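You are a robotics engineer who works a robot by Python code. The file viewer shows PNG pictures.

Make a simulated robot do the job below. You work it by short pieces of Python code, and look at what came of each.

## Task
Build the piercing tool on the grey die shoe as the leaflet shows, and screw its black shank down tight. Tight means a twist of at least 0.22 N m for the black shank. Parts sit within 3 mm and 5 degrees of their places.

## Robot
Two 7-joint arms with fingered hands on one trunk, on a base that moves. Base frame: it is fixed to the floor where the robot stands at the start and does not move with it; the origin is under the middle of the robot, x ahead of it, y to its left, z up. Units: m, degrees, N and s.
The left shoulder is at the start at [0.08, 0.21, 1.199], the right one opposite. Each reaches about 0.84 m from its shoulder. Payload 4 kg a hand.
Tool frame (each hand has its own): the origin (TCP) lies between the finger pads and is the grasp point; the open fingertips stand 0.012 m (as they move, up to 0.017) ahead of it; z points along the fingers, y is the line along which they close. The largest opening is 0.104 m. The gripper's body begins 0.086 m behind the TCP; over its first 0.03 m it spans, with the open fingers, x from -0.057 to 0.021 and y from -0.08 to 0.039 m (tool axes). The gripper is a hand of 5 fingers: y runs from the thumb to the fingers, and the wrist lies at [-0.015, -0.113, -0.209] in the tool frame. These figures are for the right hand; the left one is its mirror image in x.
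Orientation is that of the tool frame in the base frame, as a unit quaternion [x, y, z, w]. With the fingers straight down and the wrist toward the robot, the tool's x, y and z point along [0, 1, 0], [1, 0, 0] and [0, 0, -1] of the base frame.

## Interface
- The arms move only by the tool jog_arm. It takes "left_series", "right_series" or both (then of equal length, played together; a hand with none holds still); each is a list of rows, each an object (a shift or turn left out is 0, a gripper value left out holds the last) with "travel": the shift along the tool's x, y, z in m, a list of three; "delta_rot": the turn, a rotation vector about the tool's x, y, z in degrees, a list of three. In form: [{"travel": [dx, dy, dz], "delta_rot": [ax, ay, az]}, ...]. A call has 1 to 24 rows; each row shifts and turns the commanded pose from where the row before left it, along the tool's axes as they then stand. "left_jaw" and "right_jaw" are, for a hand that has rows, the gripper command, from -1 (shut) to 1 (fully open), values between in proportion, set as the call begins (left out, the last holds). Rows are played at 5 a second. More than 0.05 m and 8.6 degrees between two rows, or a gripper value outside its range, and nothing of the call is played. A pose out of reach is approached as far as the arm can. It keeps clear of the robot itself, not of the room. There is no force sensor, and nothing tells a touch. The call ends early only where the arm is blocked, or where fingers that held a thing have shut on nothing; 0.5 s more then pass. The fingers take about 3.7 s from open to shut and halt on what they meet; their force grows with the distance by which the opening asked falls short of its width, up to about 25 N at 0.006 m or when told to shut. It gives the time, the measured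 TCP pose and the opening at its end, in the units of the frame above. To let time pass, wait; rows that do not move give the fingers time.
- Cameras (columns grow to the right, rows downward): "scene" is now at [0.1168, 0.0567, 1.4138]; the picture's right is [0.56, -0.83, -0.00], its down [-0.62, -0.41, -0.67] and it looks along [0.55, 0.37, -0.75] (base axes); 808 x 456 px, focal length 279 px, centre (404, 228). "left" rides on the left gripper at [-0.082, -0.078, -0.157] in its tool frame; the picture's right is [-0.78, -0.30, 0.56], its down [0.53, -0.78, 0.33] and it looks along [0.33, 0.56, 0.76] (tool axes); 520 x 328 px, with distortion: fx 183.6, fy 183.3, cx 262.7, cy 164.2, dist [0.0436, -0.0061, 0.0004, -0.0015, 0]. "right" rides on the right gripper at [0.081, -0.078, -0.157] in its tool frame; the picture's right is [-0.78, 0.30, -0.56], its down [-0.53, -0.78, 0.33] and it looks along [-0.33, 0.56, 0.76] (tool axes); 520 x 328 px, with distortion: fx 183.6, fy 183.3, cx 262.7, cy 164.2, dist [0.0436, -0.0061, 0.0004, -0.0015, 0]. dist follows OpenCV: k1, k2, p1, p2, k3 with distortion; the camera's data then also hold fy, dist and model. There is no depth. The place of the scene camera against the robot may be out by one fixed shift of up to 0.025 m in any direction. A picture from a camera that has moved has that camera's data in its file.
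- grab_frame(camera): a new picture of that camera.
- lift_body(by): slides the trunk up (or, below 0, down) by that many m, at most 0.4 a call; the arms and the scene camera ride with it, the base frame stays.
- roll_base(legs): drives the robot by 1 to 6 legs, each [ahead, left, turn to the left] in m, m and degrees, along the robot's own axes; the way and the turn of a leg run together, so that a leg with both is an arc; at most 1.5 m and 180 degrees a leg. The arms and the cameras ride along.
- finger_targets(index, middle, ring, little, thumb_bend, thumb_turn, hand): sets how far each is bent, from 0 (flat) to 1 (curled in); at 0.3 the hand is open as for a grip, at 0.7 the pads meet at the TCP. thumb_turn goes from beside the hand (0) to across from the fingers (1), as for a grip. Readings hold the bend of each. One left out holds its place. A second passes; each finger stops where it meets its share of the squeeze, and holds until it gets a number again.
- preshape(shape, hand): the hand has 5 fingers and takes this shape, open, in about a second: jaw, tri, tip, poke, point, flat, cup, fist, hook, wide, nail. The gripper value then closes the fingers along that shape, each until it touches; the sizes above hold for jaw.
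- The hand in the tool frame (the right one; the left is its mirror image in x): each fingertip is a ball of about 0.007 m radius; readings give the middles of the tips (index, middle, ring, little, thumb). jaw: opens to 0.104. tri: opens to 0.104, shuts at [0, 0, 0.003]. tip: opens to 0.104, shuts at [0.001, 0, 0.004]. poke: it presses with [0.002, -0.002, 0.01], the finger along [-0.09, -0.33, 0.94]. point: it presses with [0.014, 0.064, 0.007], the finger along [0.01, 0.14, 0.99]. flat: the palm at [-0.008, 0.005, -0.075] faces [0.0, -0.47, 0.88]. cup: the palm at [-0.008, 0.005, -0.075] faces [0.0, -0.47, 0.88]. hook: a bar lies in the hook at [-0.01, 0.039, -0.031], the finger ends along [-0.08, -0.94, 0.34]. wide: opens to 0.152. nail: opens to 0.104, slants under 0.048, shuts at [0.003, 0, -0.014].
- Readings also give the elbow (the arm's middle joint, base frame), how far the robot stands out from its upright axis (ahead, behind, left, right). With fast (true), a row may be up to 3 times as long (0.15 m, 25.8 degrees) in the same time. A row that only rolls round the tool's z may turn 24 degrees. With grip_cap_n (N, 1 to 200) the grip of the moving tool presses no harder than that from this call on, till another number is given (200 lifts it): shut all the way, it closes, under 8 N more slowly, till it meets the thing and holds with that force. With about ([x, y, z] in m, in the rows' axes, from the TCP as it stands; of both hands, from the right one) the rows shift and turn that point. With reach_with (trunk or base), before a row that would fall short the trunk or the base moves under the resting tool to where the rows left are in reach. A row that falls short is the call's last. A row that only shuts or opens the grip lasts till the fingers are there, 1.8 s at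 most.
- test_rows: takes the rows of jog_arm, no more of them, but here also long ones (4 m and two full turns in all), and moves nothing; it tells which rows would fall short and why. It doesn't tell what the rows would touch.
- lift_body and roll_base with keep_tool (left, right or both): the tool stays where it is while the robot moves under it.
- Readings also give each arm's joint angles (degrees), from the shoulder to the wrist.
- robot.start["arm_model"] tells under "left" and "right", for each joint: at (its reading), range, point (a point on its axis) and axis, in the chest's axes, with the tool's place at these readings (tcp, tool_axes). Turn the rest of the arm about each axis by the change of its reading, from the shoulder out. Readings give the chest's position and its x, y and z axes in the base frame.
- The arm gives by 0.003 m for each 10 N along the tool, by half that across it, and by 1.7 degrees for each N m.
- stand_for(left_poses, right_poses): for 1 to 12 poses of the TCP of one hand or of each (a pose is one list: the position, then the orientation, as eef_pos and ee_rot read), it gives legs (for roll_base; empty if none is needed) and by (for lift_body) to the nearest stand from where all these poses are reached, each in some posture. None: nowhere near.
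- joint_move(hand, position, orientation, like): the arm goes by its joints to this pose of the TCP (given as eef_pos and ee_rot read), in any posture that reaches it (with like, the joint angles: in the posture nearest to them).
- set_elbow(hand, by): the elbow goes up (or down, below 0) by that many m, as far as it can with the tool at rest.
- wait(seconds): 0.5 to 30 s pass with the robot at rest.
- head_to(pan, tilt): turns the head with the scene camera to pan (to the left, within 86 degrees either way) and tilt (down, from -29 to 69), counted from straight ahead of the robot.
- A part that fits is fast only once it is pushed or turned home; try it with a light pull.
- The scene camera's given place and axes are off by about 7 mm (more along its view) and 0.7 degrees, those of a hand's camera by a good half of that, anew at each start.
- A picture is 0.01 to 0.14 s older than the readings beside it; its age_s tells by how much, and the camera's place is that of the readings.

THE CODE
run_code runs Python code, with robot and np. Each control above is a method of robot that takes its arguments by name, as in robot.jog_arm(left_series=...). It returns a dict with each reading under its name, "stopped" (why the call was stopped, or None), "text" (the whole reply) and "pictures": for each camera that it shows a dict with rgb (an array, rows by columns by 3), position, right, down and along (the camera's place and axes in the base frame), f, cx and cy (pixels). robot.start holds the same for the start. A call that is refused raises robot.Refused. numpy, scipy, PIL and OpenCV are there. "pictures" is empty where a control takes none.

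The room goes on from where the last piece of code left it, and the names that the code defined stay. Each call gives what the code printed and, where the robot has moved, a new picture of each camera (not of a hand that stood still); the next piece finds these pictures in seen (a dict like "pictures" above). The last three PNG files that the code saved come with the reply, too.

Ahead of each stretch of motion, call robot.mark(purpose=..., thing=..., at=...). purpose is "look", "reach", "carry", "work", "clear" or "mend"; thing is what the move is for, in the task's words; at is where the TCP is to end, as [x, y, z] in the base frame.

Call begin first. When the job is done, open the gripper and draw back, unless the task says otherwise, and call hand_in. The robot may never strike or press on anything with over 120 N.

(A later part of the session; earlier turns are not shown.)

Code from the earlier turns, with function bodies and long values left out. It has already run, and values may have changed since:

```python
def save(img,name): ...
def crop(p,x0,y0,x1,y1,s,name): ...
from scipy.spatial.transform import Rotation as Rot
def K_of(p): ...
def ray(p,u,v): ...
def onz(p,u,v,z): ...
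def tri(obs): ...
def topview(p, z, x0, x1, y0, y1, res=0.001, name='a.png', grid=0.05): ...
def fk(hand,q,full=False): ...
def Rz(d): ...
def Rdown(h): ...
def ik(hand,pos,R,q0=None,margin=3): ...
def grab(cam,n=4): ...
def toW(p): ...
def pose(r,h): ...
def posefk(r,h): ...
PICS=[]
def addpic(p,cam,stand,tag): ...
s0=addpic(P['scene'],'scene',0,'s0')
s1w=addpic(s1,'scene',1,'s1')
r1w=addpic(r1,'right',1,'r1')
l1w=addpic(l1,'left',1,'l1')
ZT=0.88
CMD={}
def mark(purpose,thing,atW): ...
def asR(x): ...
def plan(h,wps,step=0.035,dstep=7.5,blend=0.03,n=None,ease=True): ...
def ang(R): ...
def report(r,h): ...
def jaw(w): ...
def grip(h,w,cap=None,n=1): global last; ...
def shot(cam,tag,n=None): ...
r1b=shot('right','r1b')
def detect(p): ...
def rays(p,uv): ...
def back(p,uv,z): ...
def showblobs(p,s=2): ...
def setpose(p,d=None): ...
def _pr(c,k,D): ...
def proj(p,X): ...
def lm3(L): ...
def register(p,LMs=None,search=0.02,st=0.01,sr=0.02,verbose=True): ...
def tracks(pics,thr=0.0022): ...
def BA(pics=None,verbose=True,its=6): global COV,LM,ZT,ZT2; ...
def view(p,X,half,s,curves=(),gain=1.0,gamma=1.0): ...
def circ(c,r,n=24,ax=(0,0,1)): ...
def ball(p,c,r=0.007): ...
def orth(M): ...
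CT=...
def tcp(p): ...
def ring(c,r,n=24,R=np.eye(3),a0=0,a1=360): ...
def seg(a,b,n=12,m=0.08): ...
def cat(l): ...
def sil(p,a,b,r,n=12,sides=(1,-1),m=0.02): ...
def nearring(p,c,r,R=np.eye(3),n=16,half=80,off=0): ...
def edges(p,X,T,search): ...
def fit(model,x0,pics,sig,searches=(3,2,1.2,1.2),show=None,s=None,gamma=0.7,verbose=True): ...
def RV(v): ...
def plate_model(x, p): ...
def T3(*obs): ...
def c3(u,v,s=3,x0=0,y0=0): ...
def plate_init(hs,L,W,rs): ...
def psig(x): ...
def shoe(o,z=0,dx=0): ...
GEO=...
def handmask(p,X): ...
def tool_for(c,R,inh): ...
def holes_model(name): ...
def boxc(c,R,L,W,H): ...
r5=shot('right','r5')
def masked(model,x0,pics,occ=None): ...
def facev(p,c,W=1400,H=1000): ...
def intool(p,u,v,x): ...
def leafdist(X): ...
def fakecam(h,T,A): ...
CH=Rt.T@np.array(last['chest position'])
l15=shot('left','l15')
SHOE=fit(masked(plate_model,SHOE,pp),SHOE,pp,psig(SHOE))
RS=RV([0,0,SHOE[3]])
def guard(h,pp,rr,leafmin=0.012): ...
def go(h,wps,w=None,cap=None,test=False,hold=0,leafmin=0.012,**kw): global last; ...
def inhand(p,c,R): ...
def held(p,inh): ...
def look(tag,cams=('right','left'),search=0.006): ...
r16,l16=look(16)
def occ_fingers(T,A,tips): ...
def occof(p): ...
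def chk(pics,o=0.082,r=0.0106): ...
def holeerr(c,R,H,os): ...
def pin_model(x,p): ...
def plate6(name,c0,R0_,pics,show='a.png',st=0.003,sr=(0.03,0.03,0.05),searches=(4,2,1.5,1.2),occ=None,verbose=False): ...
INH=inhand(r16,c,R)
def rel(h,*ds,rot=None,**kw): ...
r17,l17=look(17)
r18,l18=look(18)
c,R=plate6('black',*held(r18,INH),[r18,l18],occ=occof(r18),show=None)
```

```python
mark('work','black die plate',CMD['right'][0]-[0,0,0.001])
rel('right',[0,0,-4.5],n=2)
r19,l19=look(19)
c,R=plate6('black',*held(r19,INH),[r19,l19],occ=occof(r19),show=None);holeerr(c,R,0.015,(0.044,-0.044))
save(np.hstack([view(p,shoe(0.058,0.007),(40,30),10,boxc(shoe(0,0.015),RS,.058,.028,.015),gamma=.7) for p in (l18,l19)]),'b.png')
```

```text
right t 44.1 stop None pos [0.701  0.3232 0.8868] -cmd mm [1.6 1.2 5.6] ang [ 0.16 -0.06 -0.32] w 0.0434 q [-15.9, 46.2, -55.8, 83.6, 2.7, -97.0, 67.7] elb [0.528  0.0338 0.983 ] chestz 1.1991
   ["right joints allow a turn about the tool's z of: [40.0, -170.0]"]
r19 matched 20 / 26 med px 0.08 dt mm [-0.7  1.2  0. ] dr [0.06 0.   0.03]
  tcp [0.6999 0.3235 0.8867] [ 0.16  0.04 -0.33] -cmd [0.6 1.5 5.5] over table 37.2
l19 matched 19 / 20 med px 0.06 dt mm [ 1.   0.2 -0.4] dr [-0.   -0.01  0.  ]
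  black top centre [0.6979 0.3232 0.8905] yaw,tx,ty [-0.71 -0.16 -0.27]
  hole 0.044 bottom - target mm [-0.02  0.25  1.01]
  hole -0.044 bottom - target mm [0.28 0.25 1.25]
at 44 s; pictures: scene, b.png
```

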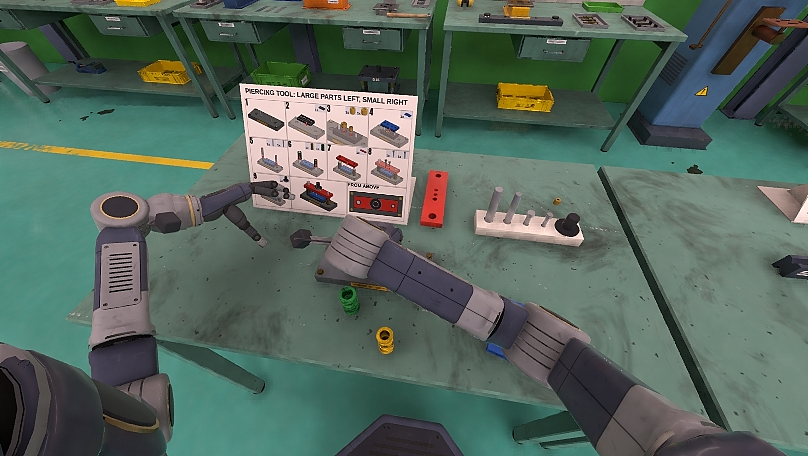

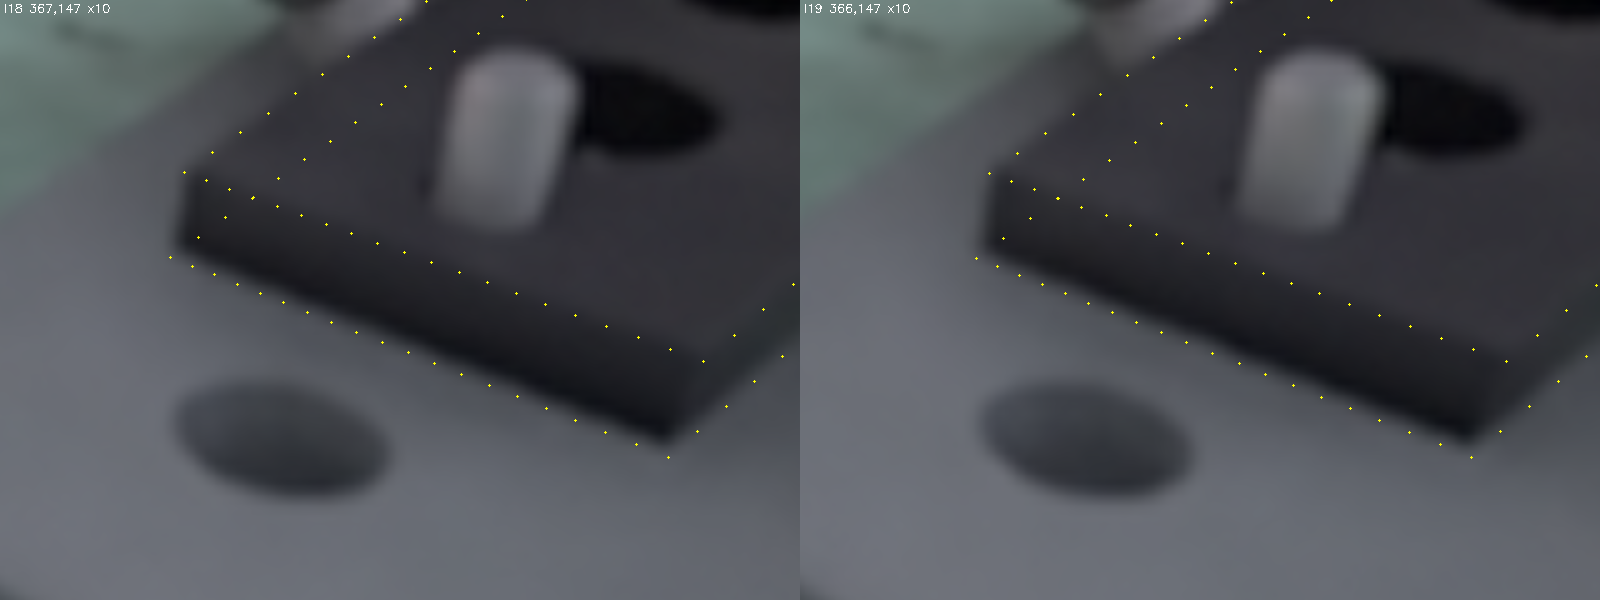

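```python
GEO['black']=(0.058,0.028,0.016,GEO['black'][3])
for p in (r1b,): register(p,search=0.005)
names=['pilL','pilS','punL','punS','shank','btnS']
TOP={n:T3((r1w,*c3(*a,5,0,20)),(s1w,*c3(*b,4,300,160))) for n,a,b in zip(names,[(600,459),(746,564),(849,694),(949,751),(1055,815),(1141,676)],[(794,119),(873,137),(925,209),(997,218),(1094,229),(1031,159)])}
BEH=np.array([[a,l,ZT+0.01] for a in(0.9,1.03,1.14) for l in(0.33,0.5,0.7)])
for T_,hd,tilt in [((0.95,-0.07,1.02),20,25),((0.95,-0.07,1.02),25,35),((0.96,-0.09,0.99),20,35),((0.97,0.05,1.03),25,35)]:
    A_=RV(np.cross([0,0,-1],[0.3,0.954,0])*np.radians(tilt))@Rdown(hd);p=fakecam('right',np.array(T_),A_)
    q,e=ik('right',np.array(T_)-CH,A_);cr=p['position']+(BEH-p['position'])*((0.27-p['position'][1])/(BEH[:,1]-p['position'][1]))[:,None]
    print(T_,hd,tilt,q.round(),round(e,1),p['position']);print(proj(p,BEH).round().T,(leafdist(cr)<0)*1)
```

```text
r1b matched 74 / 120 med px 0.04 dt mm [0.2 0.  0.1] dr [0.01 0.09 0.01]
[0.8641 0.0704 0.9771] [0.1 0.1]
[0.8626 0.0252 0.9701] [0.4 0.4]
[ 0.8615 -0.0197  0.9197] [0.1 0.1]
[ 0.8625 -0.0618  0.9171] [0.1 0.1]
[ 0.8582 -0.1121  0.9213] [1.4 1.4]
[ 0.9766 -0.1259  0.8639] [0. 0.]
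(0.95, -0.07, 1.02) 20 25 [ 31.  67. -28.  46.  67. -70. -24.] 0.0 [ 0.8285 -0.0852  1.1695]
[[ 26. -34. -92. 111.  60.   6. 156. 112.  63.]
 [133.  83.  34. 112.  75.  36. 101.  71.  37.]] [1 0 0 1 1 0 1 1 1]
(0.95, -0.07, 1.02) 25 35 [ 31.  65. -20.  40.  76. -71. -37.] 0.0 [ 0.8176 -0.1165  1.1528]
[[ 58.  19. -16. 132.  94.  57. 172. 137. 101.]
 [160. 124.  91. 142. 115.  89. 132. 110.  88.]] [1 0 0 1 1 0 1 1 1]
(0.96, -0.09, 0.99) 20 35 [ 31.  65. -20.  34.  75. -67. -38.] 0.0 [ 0.831  -0.1292  1.1284]
[[ 23. -25. -68. 109.  64.  20. 153. 113.  71.]
 [154. 118.  85. 132. 105.  80. 120.  99.  77.]] [1 0 0 1 1 1 1 1 1]
(0.97, 0.05, 1.03) 25 35 [ 22.  63. -26.  48.  71. -60. -23.] 0.0 [0.8376 0.0035 1.1628]
[[ 79.  33.  -9. 156. 112.  70. 195. 155. 116.]
 [202. 156. 115. 171. 139. 108. 155. 129. 104.]] [1 0 0 1 1 0 1 1 1]
at 44 s; pictures: none, as the robot has not moved
```

```python
mark('clear','black die plate',CMD['right'][0]+[0,0,0.06])
rel('right',[0,0,5],w=0.068,n=1,hold=4)
A_=RV(np.cross([0,0,-1],[0.3,0.954,0])*np.radians(33))@Rdown(25)
p0=CMD['right'][0]
wps=[(p0+[0,0,0.07],None),([0.82,0.10,1.07],Rdown(15)),([0.96,-0.085,1.02],A_)]
go('right',wps,step=0.045,test=True)
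```

```text
right t 45.6 stop None pos [0.6978 0.3229 0.8863] -cmd mm [-1.6  0.8  0.1] ang [ 0.16 -0.19 -0.13] w 0.0592 q [-16.2, 46.3, -55.7, 83.6, 2.9, -97.4, 67.7] elb [0.5299 0.0354 0.9855] chestz 1.1989
   ["right joints allow a turn about the tool's z of: [40.0, -170.0]"]
14 rows: every row is in reach
right fingertips at the last pose, as now bent (base frame): [[0.951, 0.282, 1.032], [0.964, 0.272, 1.026], [0.979, 0.263, 1.022], [0.988, 0.247, 1.027], [0.904, 0.234, 1.004]]
at 46 s; pictures: scene, right
```

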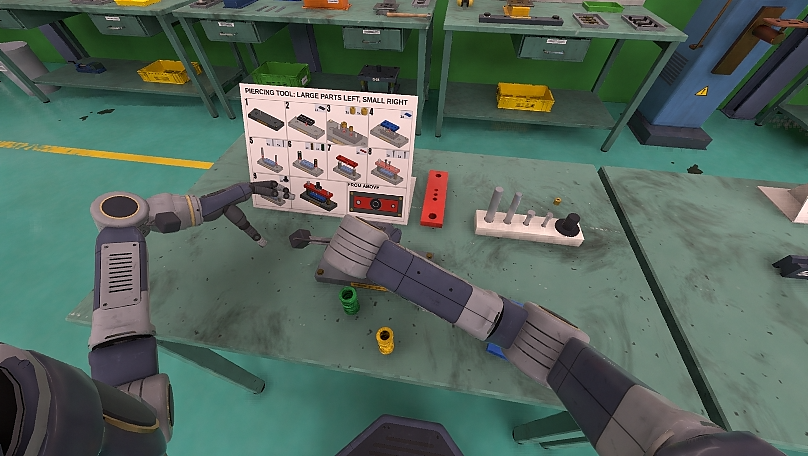

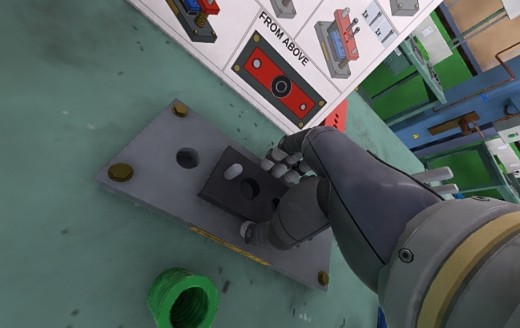

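```python
mark('reach','small brass button',TOP['btnS'])
go('right',wps,step=0.045)
r20,l20,s20=look(20,('right','left','scene'))
crop(r20,0,0,520,328,3,'a.png')
```

```text
right t 49.5 stop None pos [ 0.9615 -0.0819  1.0197] -cmd mm [ 1.5  3.1 -0.3] ang [ 21.61  30.92 -10.92] w 0.0675 q [28.1, 67.4, -12.4, 35.8, 68.1, -72.9, -39.2] elb [ 0.5606 -0.1379  1.0669] chestz 1.1994
   ["right joints allow a turn about the tool's z of: [120.0, -20.0]"]
r20 matched 12 / 47 med px 0.11 dt mm [ 0.9 -0.4 -1.7] dr [-0.02 -0.05 -0.08]
  tcp [ 0.9624 -0.0826  1.0187] [ 21.49  31.11 -11.01] -cmd [ 2.4  2.4 -1.3] over table 169.1
l20 matched 21 / 24 med px 0.06 dt mm [-0.8  1.1  0.6] dr [-0.02  0.04 -0.01]
s20 matched 155 / 260 med px 0.05 dt mm [ 0.1  0.1 -0.1] dr [0. 0. 0.]
at 50 s; pictures: scene, right, a.png
```

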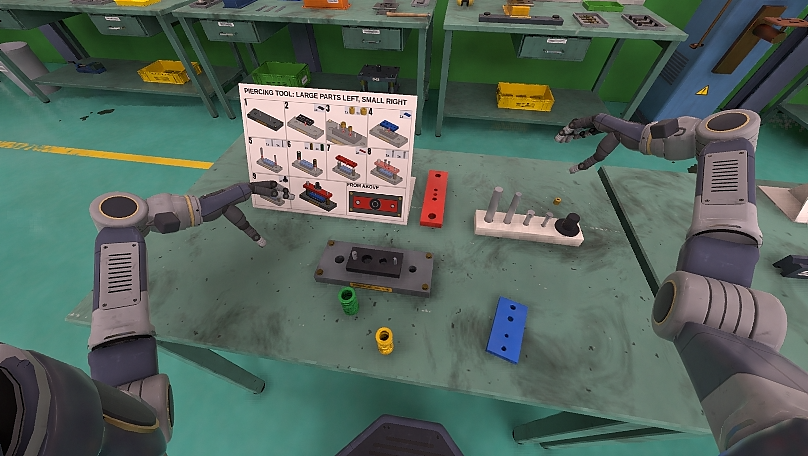

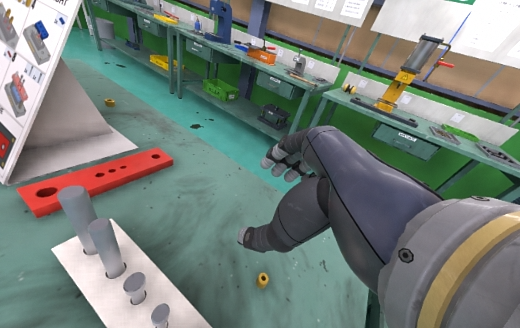

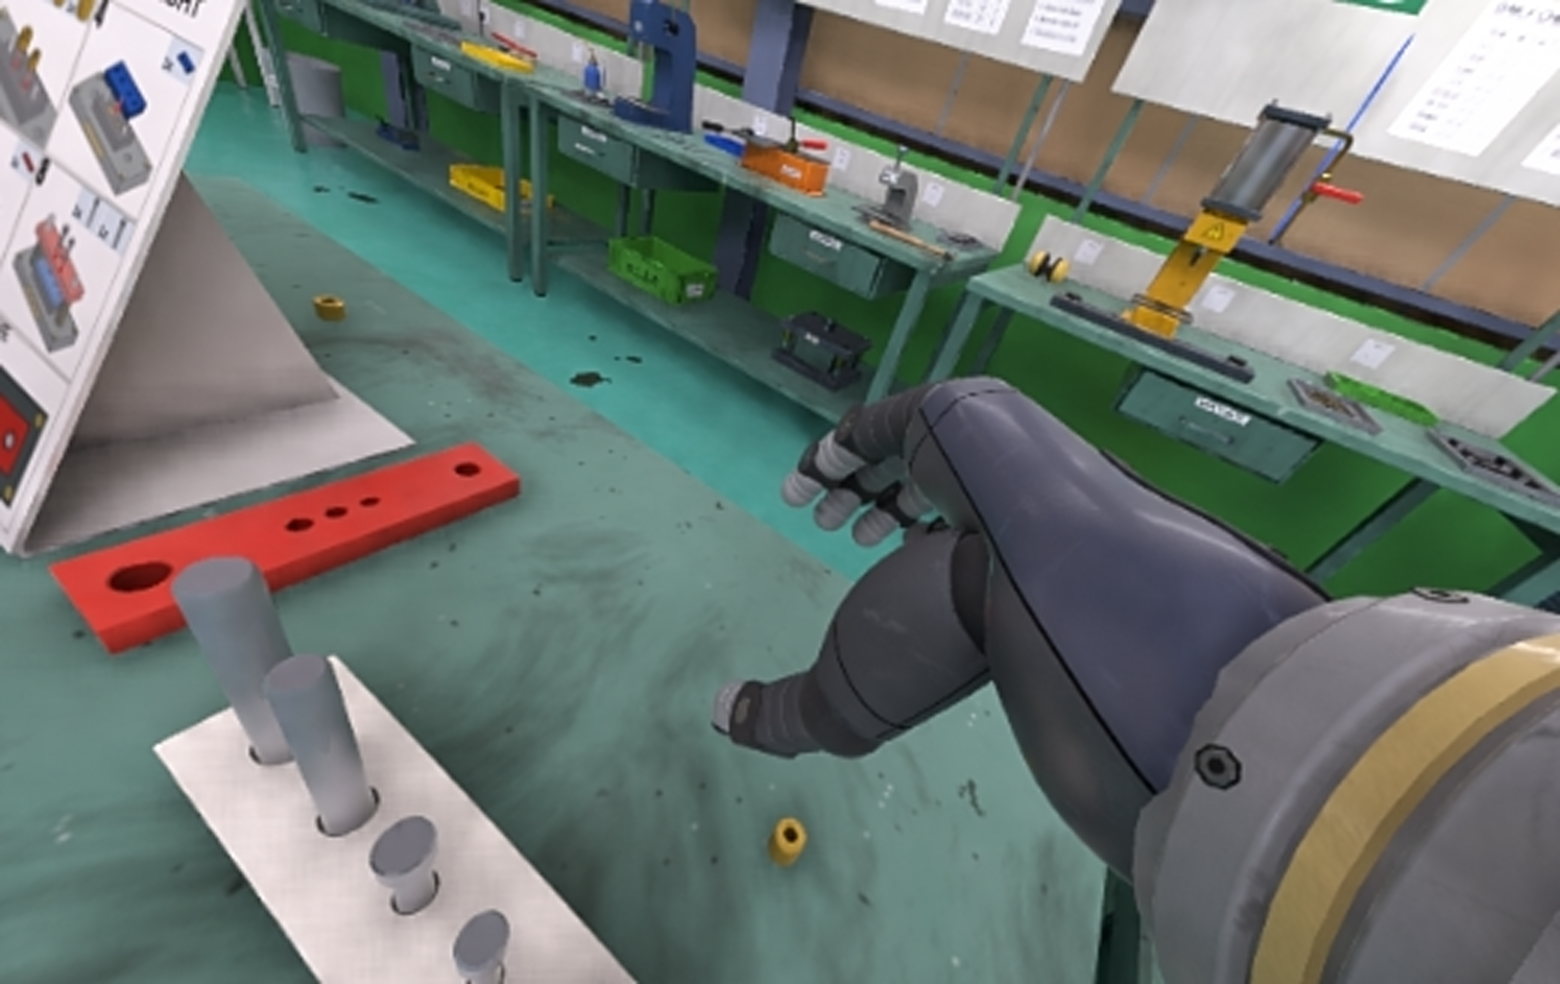

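```python
BL=onz(r20,*c3(329,302),ZT+0.016);print('large button',BL)
for n,uv in dict(baseFarR=(415,442),gussetFoot=(338,397),gussetFront=(75,445),baseFar2=(328,375),edge1=(237,177),edge2=(850,578),farleft=(190,176)).items(): print(n,onz(r20,*c3(*uv),ZT+0.002))
o,d=ray(r20,*c3(183,177));print('gusset up',o+d*(0.335-o[1])/d[1])
print('table corners',onz(s1w,67,319,ZT),onz(l1w,*c3(678,362),ZT),onz(l1w,*c3(820,910),ZT))
for n,uv in dict(leg1=(516,281),leg2=(540,296),leg3=(301,152)).items(): print(n,onz(r20,*c3(*uv),0))
save(np.hstack([view(r20,BL,25,14),view(r20,TOP['btnS'],25,14)]),'a.png')
save(np.hstack([view(l20,shoe(0),(70,60),5,gamma=.7),view(s20,shoe(0),(70,60),5,gamma=.7)]),'b.png')
```

```text
large button [1.0901 0.4975 0.8656]
baseFarR [1.0317 0.2726 0.8516]
gussetFoot [1.0227 0.357  0.8516]
gussetFront [0.8864 0.3642 0.8516]
baseFar2 [1.0337 0.3927 0.8516]
edge1 [1.1937 0.9086 0.8516]
edge2 [ 1.1772 -0.0635  0.8516]
farleft [1.1464 0.9027 0.8516]
gusset up [0.9682 0.335  1.0184]
table corners [0.4983 0.9164 0.8496] [1.1892 0.9109 0.8496] [0.5002 0.9221 0.8496]
leg1 [2.6949 2.3965 0.    ]
leg2 [2.6859 2.2098 0.    ]
leg3 [2.7386 4.3442 0.    ]
at 50 s; pictures: a.png, b.png
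```

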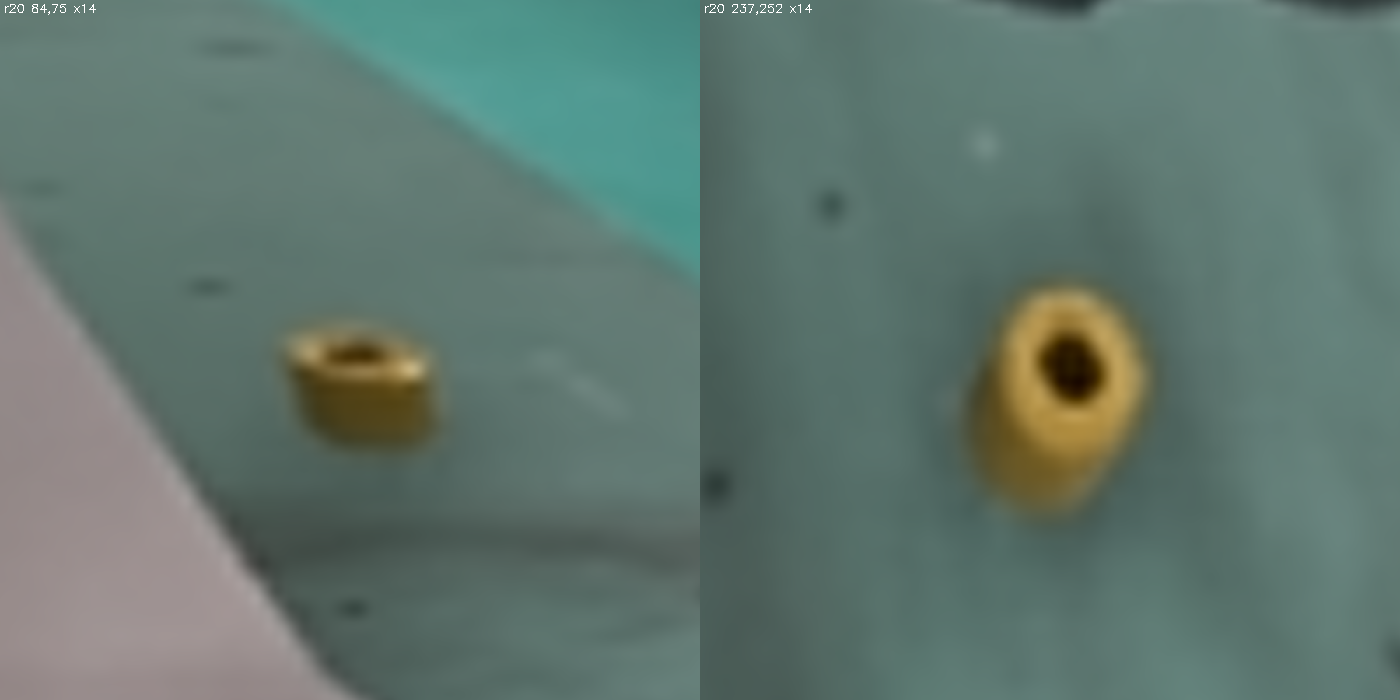

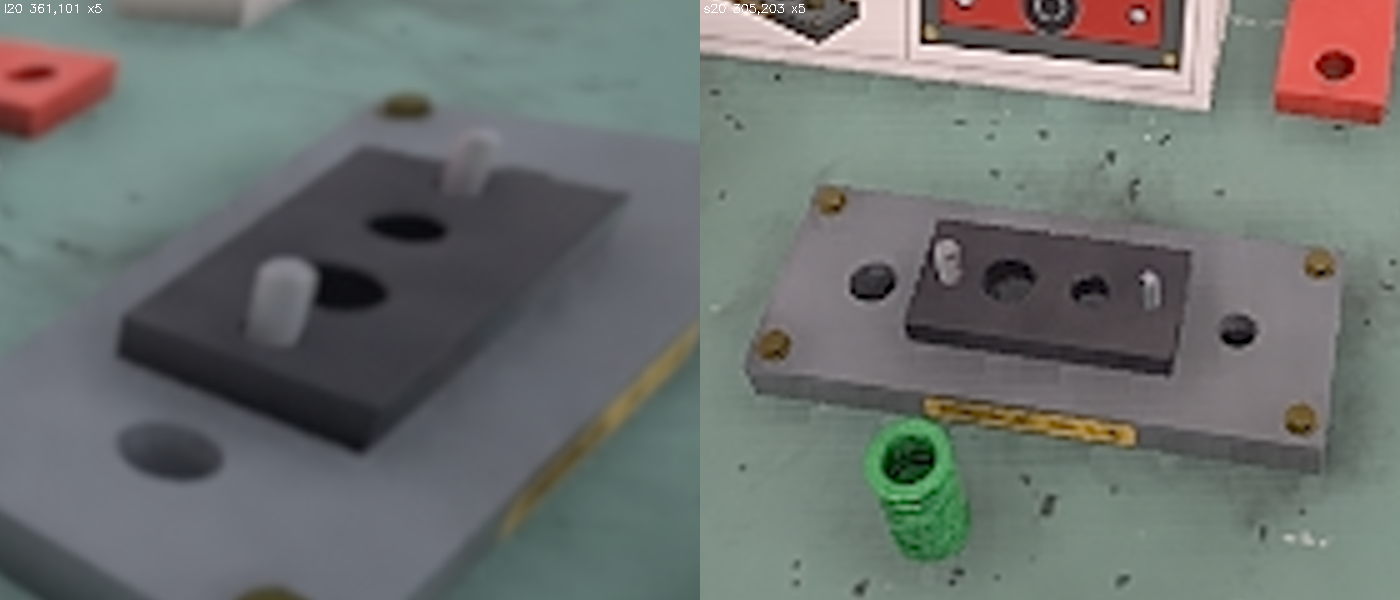

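```python
src=open('/dev/null').read()
import types
def _fixconst(fn,old,new):
    c=fn.__code__;fn.__code__=c.replace(co_consts=tuple(new if (isinstance(k,float) and k==old) else k for k in c.co_consts))
_fixconst(detect,1.12,1.17);_fixconst(detect,0.76,0.90);_fixconst(detect,0.485,0.5)
for p in PICS: detect(p)
r20['use']=True;l20['use']=True;l15['use']=False;r16['use']=True
BA(verbose=0);BA(verbose=0);BA(verbose=2)
for p in (r1b,s20,l15): register(p,search=0.005)
def refit_shoe():
    global SHOE,RS
    pp=[r5,s1w,l15,s0];SHOE=fit(masked(plate_model,SHOE,pp),SHOE,pp,psig(SHOE));RS=RV([0,0,SHOE[3]])
refit_shoe()
def tiltR(tx,ty): return RV([tx,ty,0])
def btn_model(x,p):
    # top centre, tilt x,y, outer r, bore r, height
    R=tiltR(x[3],x[4]);c=x[:3];b=c-R[:,2]*x[7]
    return cat([nearring(p,c,x[5],R,14,85,180),ring(c,x[6],16,R),sil(p,c,b,x[5],8,m=0.1),nearring(p,b,x[5],R,12,70)])
BS=fit(btn_model,np.r_[TOP['btnS'],0,0,0.0075,0.003,0.015],[r20,r1w,s1w],[.003,.003,.003,0,0,.001,.001,.002],show='a.png')
cB,RB=plate6('black',shoe(0,0.016),RS,[l20,s20],sr=(0,0,.02),st=np.array([.001,.001,0.001]),show='b.png',searches=(1.5,1.2));holeerr(cB,RB,0.016,(0.018,-0.018))
```

```text
LM 262 obs 923 med px 0.065 ZT 0.8506 0.8507 +- 1.1
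scene [3.3 8.4 8.7] +- [1.2 1.5 1.4] [0.05 0.07 0.05] [-0.482 -0.6   -0.   ]
right [ 1.7  3.3 -2.6] +- [1.1 1.2 0.9] [ 0.08 -0.03 -0.04] [-0.299 -0.426  0.   ]
left [-3.8 -0.8  2.3] +- [1.2 1.3 1.1] [-0.36 -0.18 -0.08] [-0.125 -0.446  0.   ]
   s0 139 [-0.6 -0.3 -0.5] [-0.01 -0.03  0.  ]
   r0 59 [ 0.4 -0.7 -0.1] [-0.08  0.04 -0.03]
   l0 31 [ 0.8 -1.5  0.5] [ 0.04 -0.13  0.04]
   s1 215 [ 0.1  0.  -0. ] [ 0.  0. -0.]
   r1 81 [-0.1  0.1 -0. ] [-0.    0.05 -0.  ]
   l1 41 [0.1 0.2 0.2] [-0.   -0.01  0.01]
   r2 65 [-0.2  0.1  0.4] [-0.06 -0.02 -0.02]
   r3 21 [ 0.   0.5 -0.7] [ 0.03  0.04 -0.02]
   r5 35 [ 0.2 -0.9  0.4] [-0.07 -0.03 -0.07]
   l5 41 [-0.3  0.  -0.1] [0.   0.03 0.  ]
   r6 21 [-0.3  0.5  0. ] [ 0.06 -0.01 -0.  ]
   r8 27 [-0.1 -0.3 -0.9] [0.02 0.04 0.02]
   r9 20 [ 0.8 -0.2  0.3] [0.01 0.   0.03]
   r11 18 [-1.   0.1  0.5] [-0.03 -0.04  0.02]
   r14 29 [0.7 0.  0.1] [ 0.06 -0.03  0.  ]
   r16 29 [-0.5  0.4  0.2] [0.04 0.01 0.04]
   r20 29 [ 0.3 -0.2 -0.2] [-0.03 -0.02 -0.01]
   l20 22 [ 0.2 -0.1 -0. ] [-0.  0. -0.]
r1b matched 82 / 115 med px 0.05 dt mm [0.3 0.1 0. ] dr [0.01 0.1  0.  ]
s20 matched 168 / 267 med px 0.05 dt mm [ 0.1  0.1 -0.1] dr [ 0.   -0.01  0.  ]
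l15 matched 21 / 23 med px 0.05 dt mm [ 1.4 -1.4 -0.5] dr [ 0.09 -0.08  0.04]
 x [697.16 320.21 875.3  -15.7  124.81  49.79  81.89  10.62 -82.07   8.51] 
 sd [0.07 0.11 0.09 0.81 0.11 0.07 0.15 0.07 0.2  0.11] med px [0.2, 0.17, 0.13, 0.09]
 x [ 974.96 -128.56  866.37    0.      0.      7.58    3.16   14.96] 
 sd [0.22 0.11 0.35 0.   0.   0.11 0.1  0.42] med px [0.17, 0.15, 0.23]
  black top centre [0.6972 0.3203 0.8911] yaw,tx,ty [-0.93  0.    0.  ]
  hole 0.018 bottom - target mm [ 0.02  0.12 -0.23]
  hole -0.018 bottom - target mm [ 0.    0.12 -0.23]
at 50 s; pictures: a.png, b.png
```

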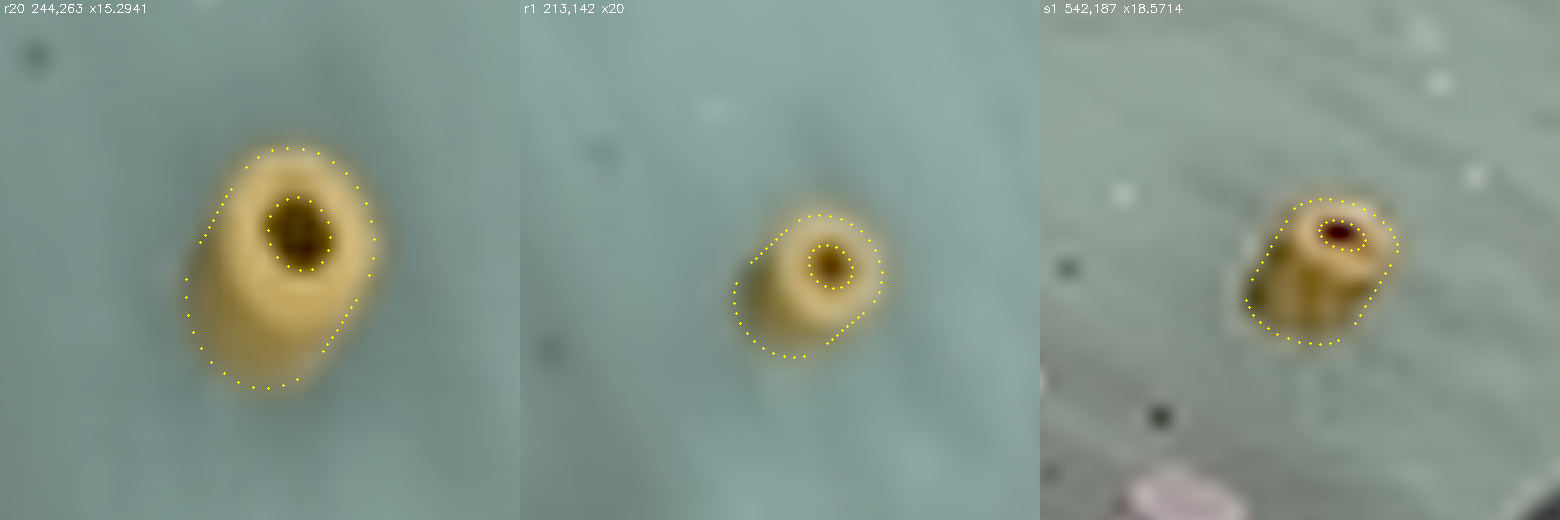

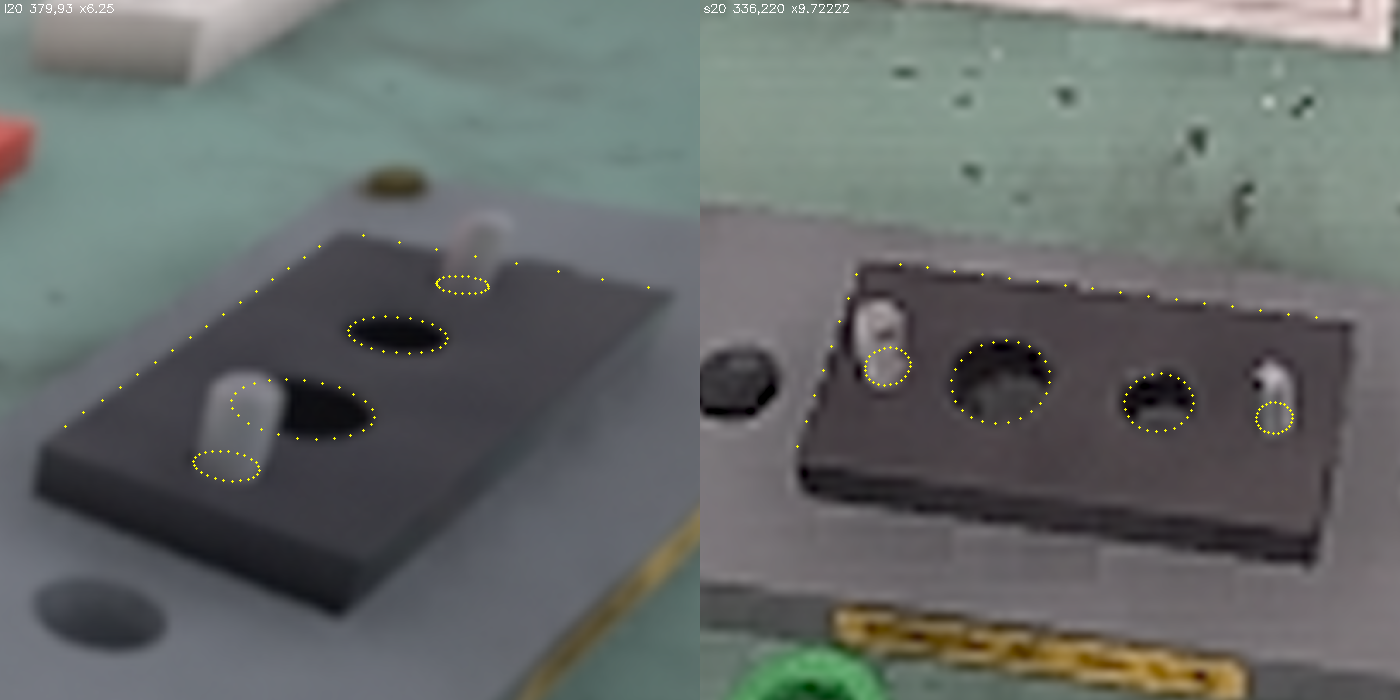

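```python
Mr=CT['right'][1]
EXTRA=[('right',np.r_[Mr[i],np.zeros(6)],v/1000,0.0003) for i,v in enumerate((-0.4,-2.3,-1.7))]
BA(verbose=0);BA(verbose=1)
for p in (r1b,s20,l15): register(p,search=0.005,verbose=False)
refit_shoe()
BS=fit(btn_model,BS,[r20,r1w,s1w],[.003,.003,.003,0,0,.001,.001,.002])
T,A=tcp(r20);print(T-CMD['right'][0])
g=BS[:3].copy();g[2]=ZT+0.0145
mark('reach','small brass button',g)
last=robot.preshape(shape='tri',hand='right')
wps=[(g+[0,0.01,0.08],Rdown(0)),(g+[0,0,0.025],None)]
go('right',wps,test=True,step=0.02,dstep=4.5)
go('right',wps,w=0.03,step=0.02,dstep=4.5)
r21=look(21,('right',))
x=fit(btn_model,BS,[r21],[.003,.003,0,0,0,.0003,.0003,.0005],show='a.png');print(inhand(r21,x[:3],np.eye(3))[0],last['right_fingertips'])
```

```text
LM 261 obs 920 med px 0.064 ZT 0.8507 0.8508 +- 0.5
scene [1.6 7.5 9.6] +- [0.9 0.8 1.3] [0.05 0.09 0.06] [-0.545 -0.656 -0.   ]
right [ 0.7  1.6 -2.5] +- [0.3 0.3 0.3] [ 0.06 -0.02 -0.03] [-0.39  -0.507  0.   ]
left [-5.3 -0.6  2.8] +- [0.9 0.8 0.9] [-0.33 -0.2  -0.07] [-0.233 -0.471  0.001]
 x [698.02 321.65 875.35 -15.94 124.79  49.77  81.88  10.62 -82.05   8.5 ] 
 sd [0.07 0.11 0.09 0.81 0.11 0.07 0.15 0.07 0.2  0.11] med px [0.21, 0.17, 0.12, 0.09]
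 x [ 975.39 -127.26  866.68    0.      0.      3.37    3.16   22.11] 
 sd [0.24 0.12 0.34 0.   0.   0.12 0.11 0.76] med px [0.16, 0.17, 0.26]
[ 0.0019  0.0026 -0.0004]
13 rows: every row is in reach
right fingertips at the last pose, as now bent (base frame): [[1.01, 0.248, 0.887], [1.016, 0.231, 0.886], [0.959, 0.193, 0.94], [0.962, 0.182, 0.947], [0.903, 0.199, 0.888]]
right t 53.6 stop None pos [ 0.9738 -0.1267  0.8902] -cmd mm [-1.6  0.5  0. ] ang [-0.1  -0.16  0.03] w 0.0298 q [23.8, 64.3, -32.8, 36.2, 32.6, -58.6, -5.8] elb [ 0.5617 -0.1247  1.0532] chestz 1.1992
   ["right joints allow a turn about the tool's z of: [60.0, -30.0]"]
r21 matched 10 / 32 med px 0.16 dt mm [-0.2  0.   0.6] dr [-0.   -0.04 -0.11]
  tcp [ 0.9739 -0.1267  0.8899] [-0.18 -0.22  0.07] -cmd [-1.5  0.5 -0.3] over table 39.2
 x [ 975.49 -127.33  866.68    0.      0.      3.2     3.2    23.68] 
 sd [0.12 0.11 0.   0.   0.   0.12 0.1  0.53] med px [0.12]
[-0.0005  0.0016  0.0232] [[0.0073, 0.0221, 0.0036], [-0.0081, 0.0222, 0.0037], [-0.0243, -0.0068, -0.0562], [-0.0353, -0.0082, -0.0628], [0.0004, -0.0228, 0.0032]]
at 54 s; pictures: scene, right, a.png
```

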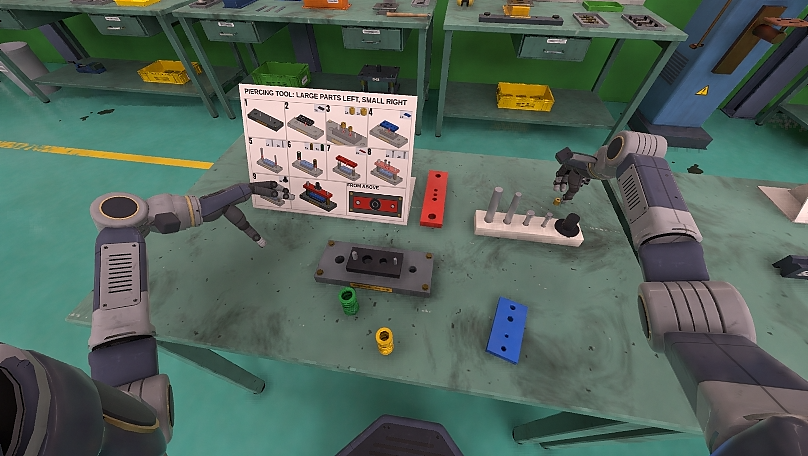

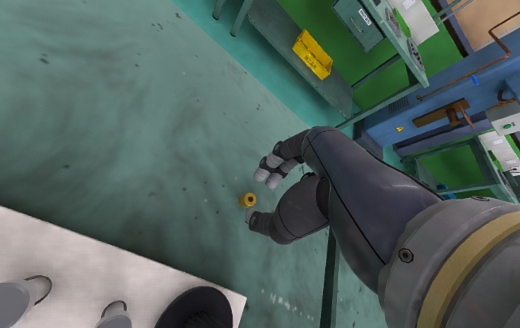

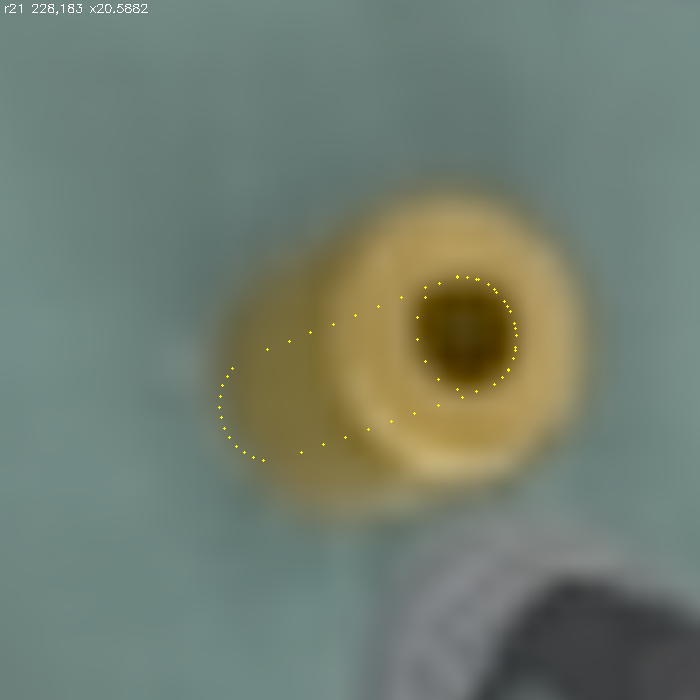

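```python
BS[5:]=[0.0078,0.0032,0.0155]
BS=fit(btn_model,BS,[r21,r20],[.001,.001,.001,0,0,.0005,.0005,.001],searches=(1.5,1.2))
rel('right',[0,0,-25],step=0.01,w=0.026)
grip('right',0,cap=8,n=3)
r22=look(22,('right',))
save(view(r22,(255,195),(40,35),12),'a.png')
```

```text
x [ 975.61 -127.35  866.38    0.      0.      7.51    3.26   15.51] 
 sd [0.16 0.1  0.29 0.   0.   0.08 0.08 0.38] med px [0.13, 0.12]
right t 54.7 stop None pos [ 0.9741 -0.1268  0.8649] -cmd mm [-1.3  0.4 -0.3] ang [-0.1  -0.16  0.03] w 0.026 q [22.9, 63.0, -32.5, 33.2, 32.6, -55.0, -7.0] elb [ 0.5579 -0.1169  1.0473] chestz 1.1992
   ["right joints allow a turn about the tool's z of: [60.0, -20.0]"]
right t 56.8 stop None pos [ 0.9741 -0.1269  0.8653] -cmd mm [-1.3  0.3  0.1] ang [-0.1  -0.16  0.03] w 0.0067 q [23.0, 63.0, -32.5, 33.3, 32.6, -55.0, -6.9] elb [ 0.5579 -0.1169  1.0473] chestz 1.1992
   ["right joints allow a turn about the tool's z of: [60.0, -20.0]"]
  tips [[0.0094, 0.0109, 0.004], [-0.0089, 0.0112, 0.0043], [-0.024, -0.0074, -0.0626], [-0.0368, -0.0067, -0.0694], [0.001, -0.0113, 0.003]] [0.66, 0.67, 1.0, 1.0, 0.67, 1.0]
r22 matched 9 / 26 med px 0.16 dt mm [-0.2  1.   0.2] dr [ 0.1  -0.04 -0.22]
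  tcp [ 0.9742 -0.1265  0.8651] [-0.3  -0.1   0.05] -cmd [-1.2  0.8 -0.1] over table 14.4
at 57 s; pictures: scene, right, a.png
```

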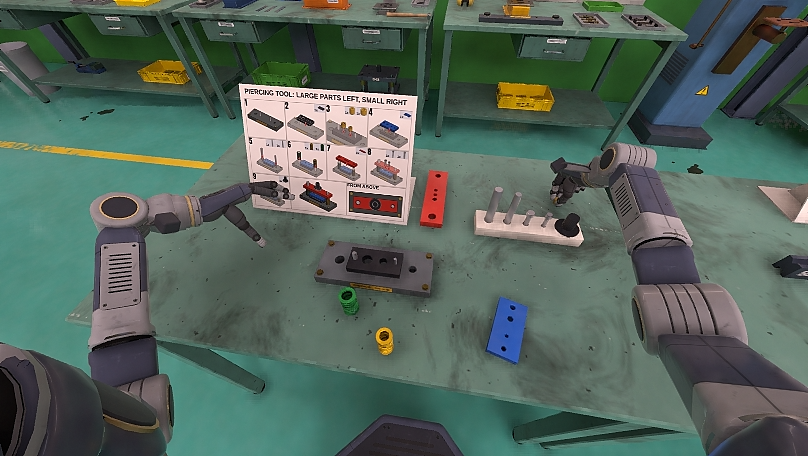

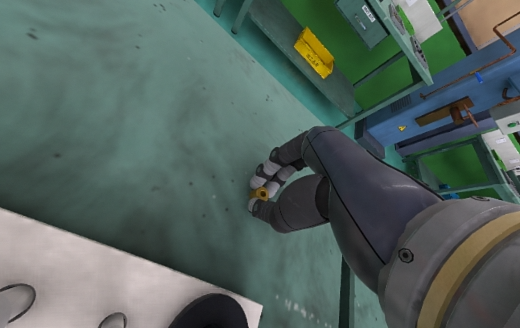

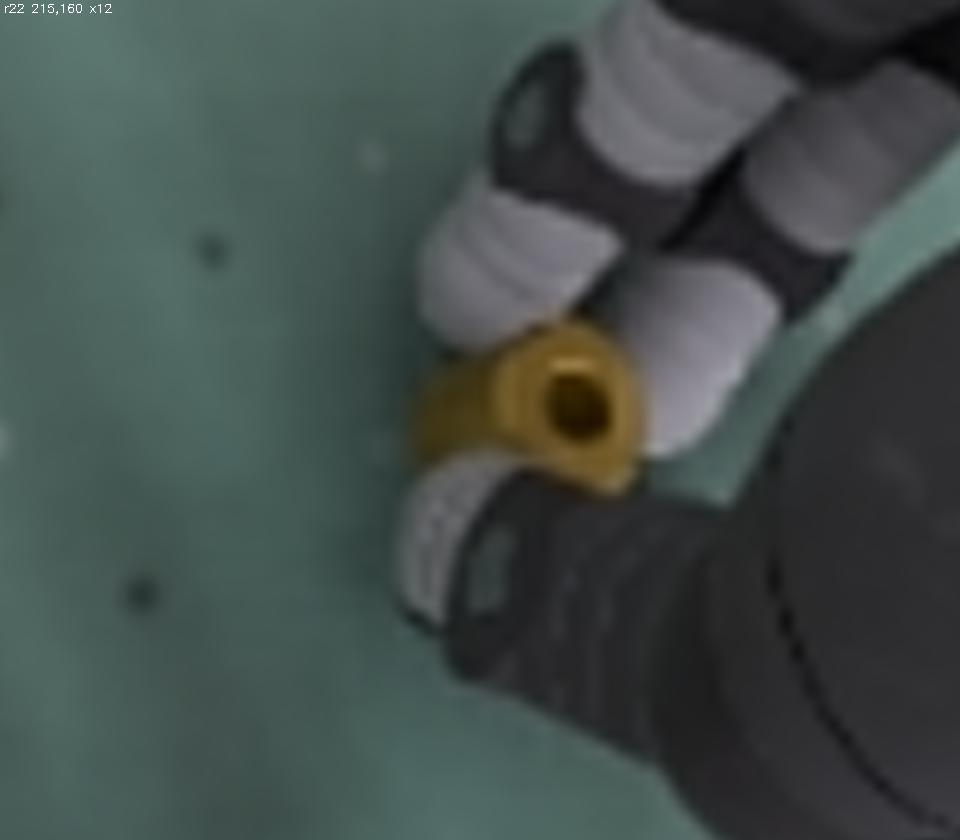

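```python
mark('carry','small brass button',shoe(-0.018,0.027))
rel('right',[0,0,24],step=0.008,ease=False)
r23,s23=look(23,('right','scene'))
def btncurves(p,c,R,r,H): return [circ(c,r,24,R[:,2]),circ(c-R[:,2]*H,r,24,R[:,2])]
inh=inhand(r22,BS[:3],np.eye(3))
save(np.hstack([view(p,held(q,inh)[0],hf,256/hf,btncurves(p,*held(q,inh),0.0076,0.0157),gamma=.7) for p,q,hf in((r22,r22,20),(r23,r23,20),(s23,r23,14))]),'a.png')
print(last['right_fingertips'])
```

```text
right t 57.8 stop None pos [ 0.9747 -0.1261  0.8895] -cmd mm [-0.7  1.2  0.3] ang [-0.19 -0.25 -0.04] w 0.0075 q [23.4, 64.5, -32.2, 35.6, 32.3, -58.4, -6.0] elb [ 0.5628 -0.1218  1.0555] chestz 1.1992
   ["right joints allow a turn about the tool's z of: [60.0, -30.0]"]
r23 matched 12 / 39 med px 0.18 dt mm [-1.2 -0.3  0. ] dr [0.04 0.04 0.02]
  tcp [ 0.9752 -0.1265  0.8902] [-0.2  -0.29  0.04] -cmd [-0.1  0.7  1. ] over table 39.5
s23 matched 160 / 253 med px 0.07 dt mm [ 0.   0.  -0.1] dr [ 0.01 -0.   -0.  ]
[[0.0092, 0.0111, 0.0033], [-0.0089, 0.0112, 0.0043], [-0.025, -0.0053, -0.0653], [-0.0377, -0.0059, -0.0699], [0.0013, -0.0126, 0.0025]]
at 58 s; pictures: scene, right, a.png
```

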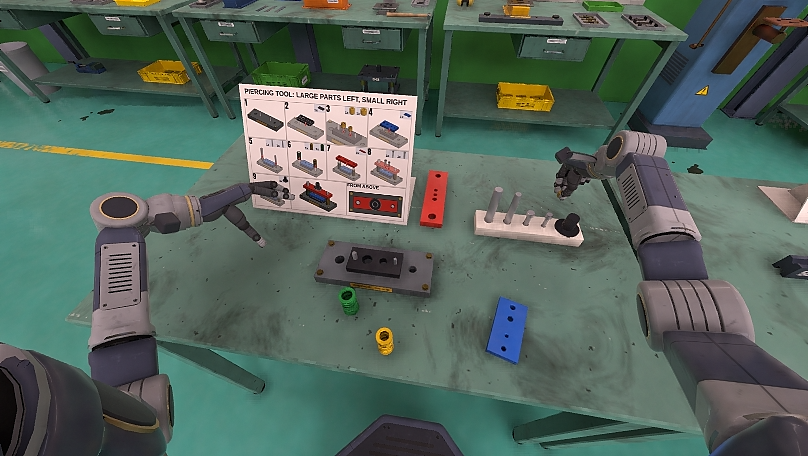

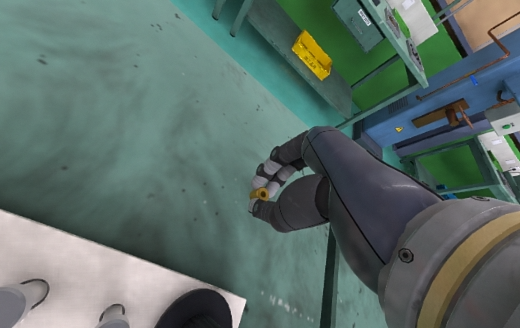

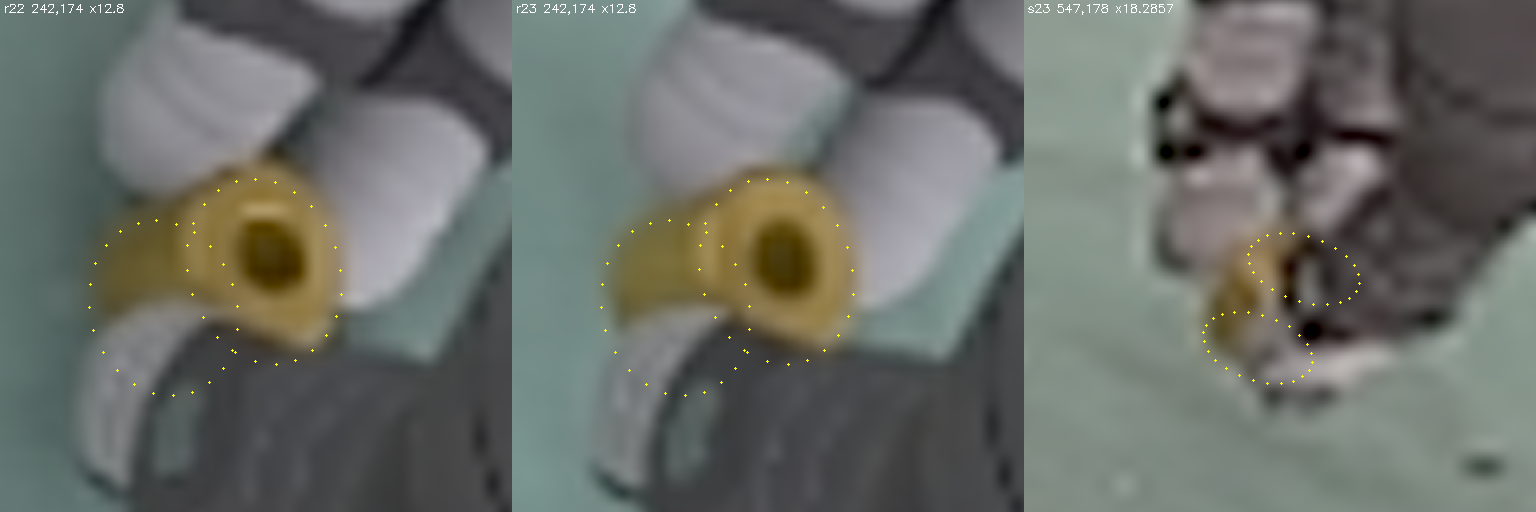

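```python
tg_=shoe(-0.018,0.016+0.0144+0.005)+[-0.0025,0,0]
go('right',[([0.965,-0.12,0.975],None),([0.78,-0.07,0.975],None),(tg_+[0,-0.03,0.05],None),(tg_+[0,0,0.02],None),(tg_,None)],step=0.04,blend=0.025)
r24,l24=look(24)
save(np.hstack([view(p,held(r24,inh)[0],hf,390/hf,btncurves(p,*held(r24,inh),0.0076,0.0157)+[circ(shoe(-0.018,0.016),0.008)],gamma=.7) for p,hf in((r24,26),(l24,26))]),'a.png')
```

```text
right t 62.5 stop None pos [0.6949 0.3053 0.9099] -cmd mm [-0.4  1.6 -0.8] ang [-0.1  -0.16  0.03] w 0.006 q [-14.5, 45.8, -53.3, 89.1, 2.4, -102.0, 64.5] elb [0.5249 0.027  0.9817] chestz 1.1995
   ["right joints allow a turn about the tool's z of: [30.0, -190.0]"]
r24 matched 29 / 39 med px 0.06 dt mm [-0.3  0.1  0.7] dr [-0.03 -0.06 -0.11]
  tcp [0.6949 0.305  0.9105] [-0.13 -0.27  0.  ] -cmd [-0.3  1.4 -0.3] over table 59.8
l24 matched 20 / 21 med px 0.07 dt mm [ 1.3 -0.3  0.9] dr [ 0.01 -0.03  0.03]
at 63 s; pictures: scene, right, a.png
```

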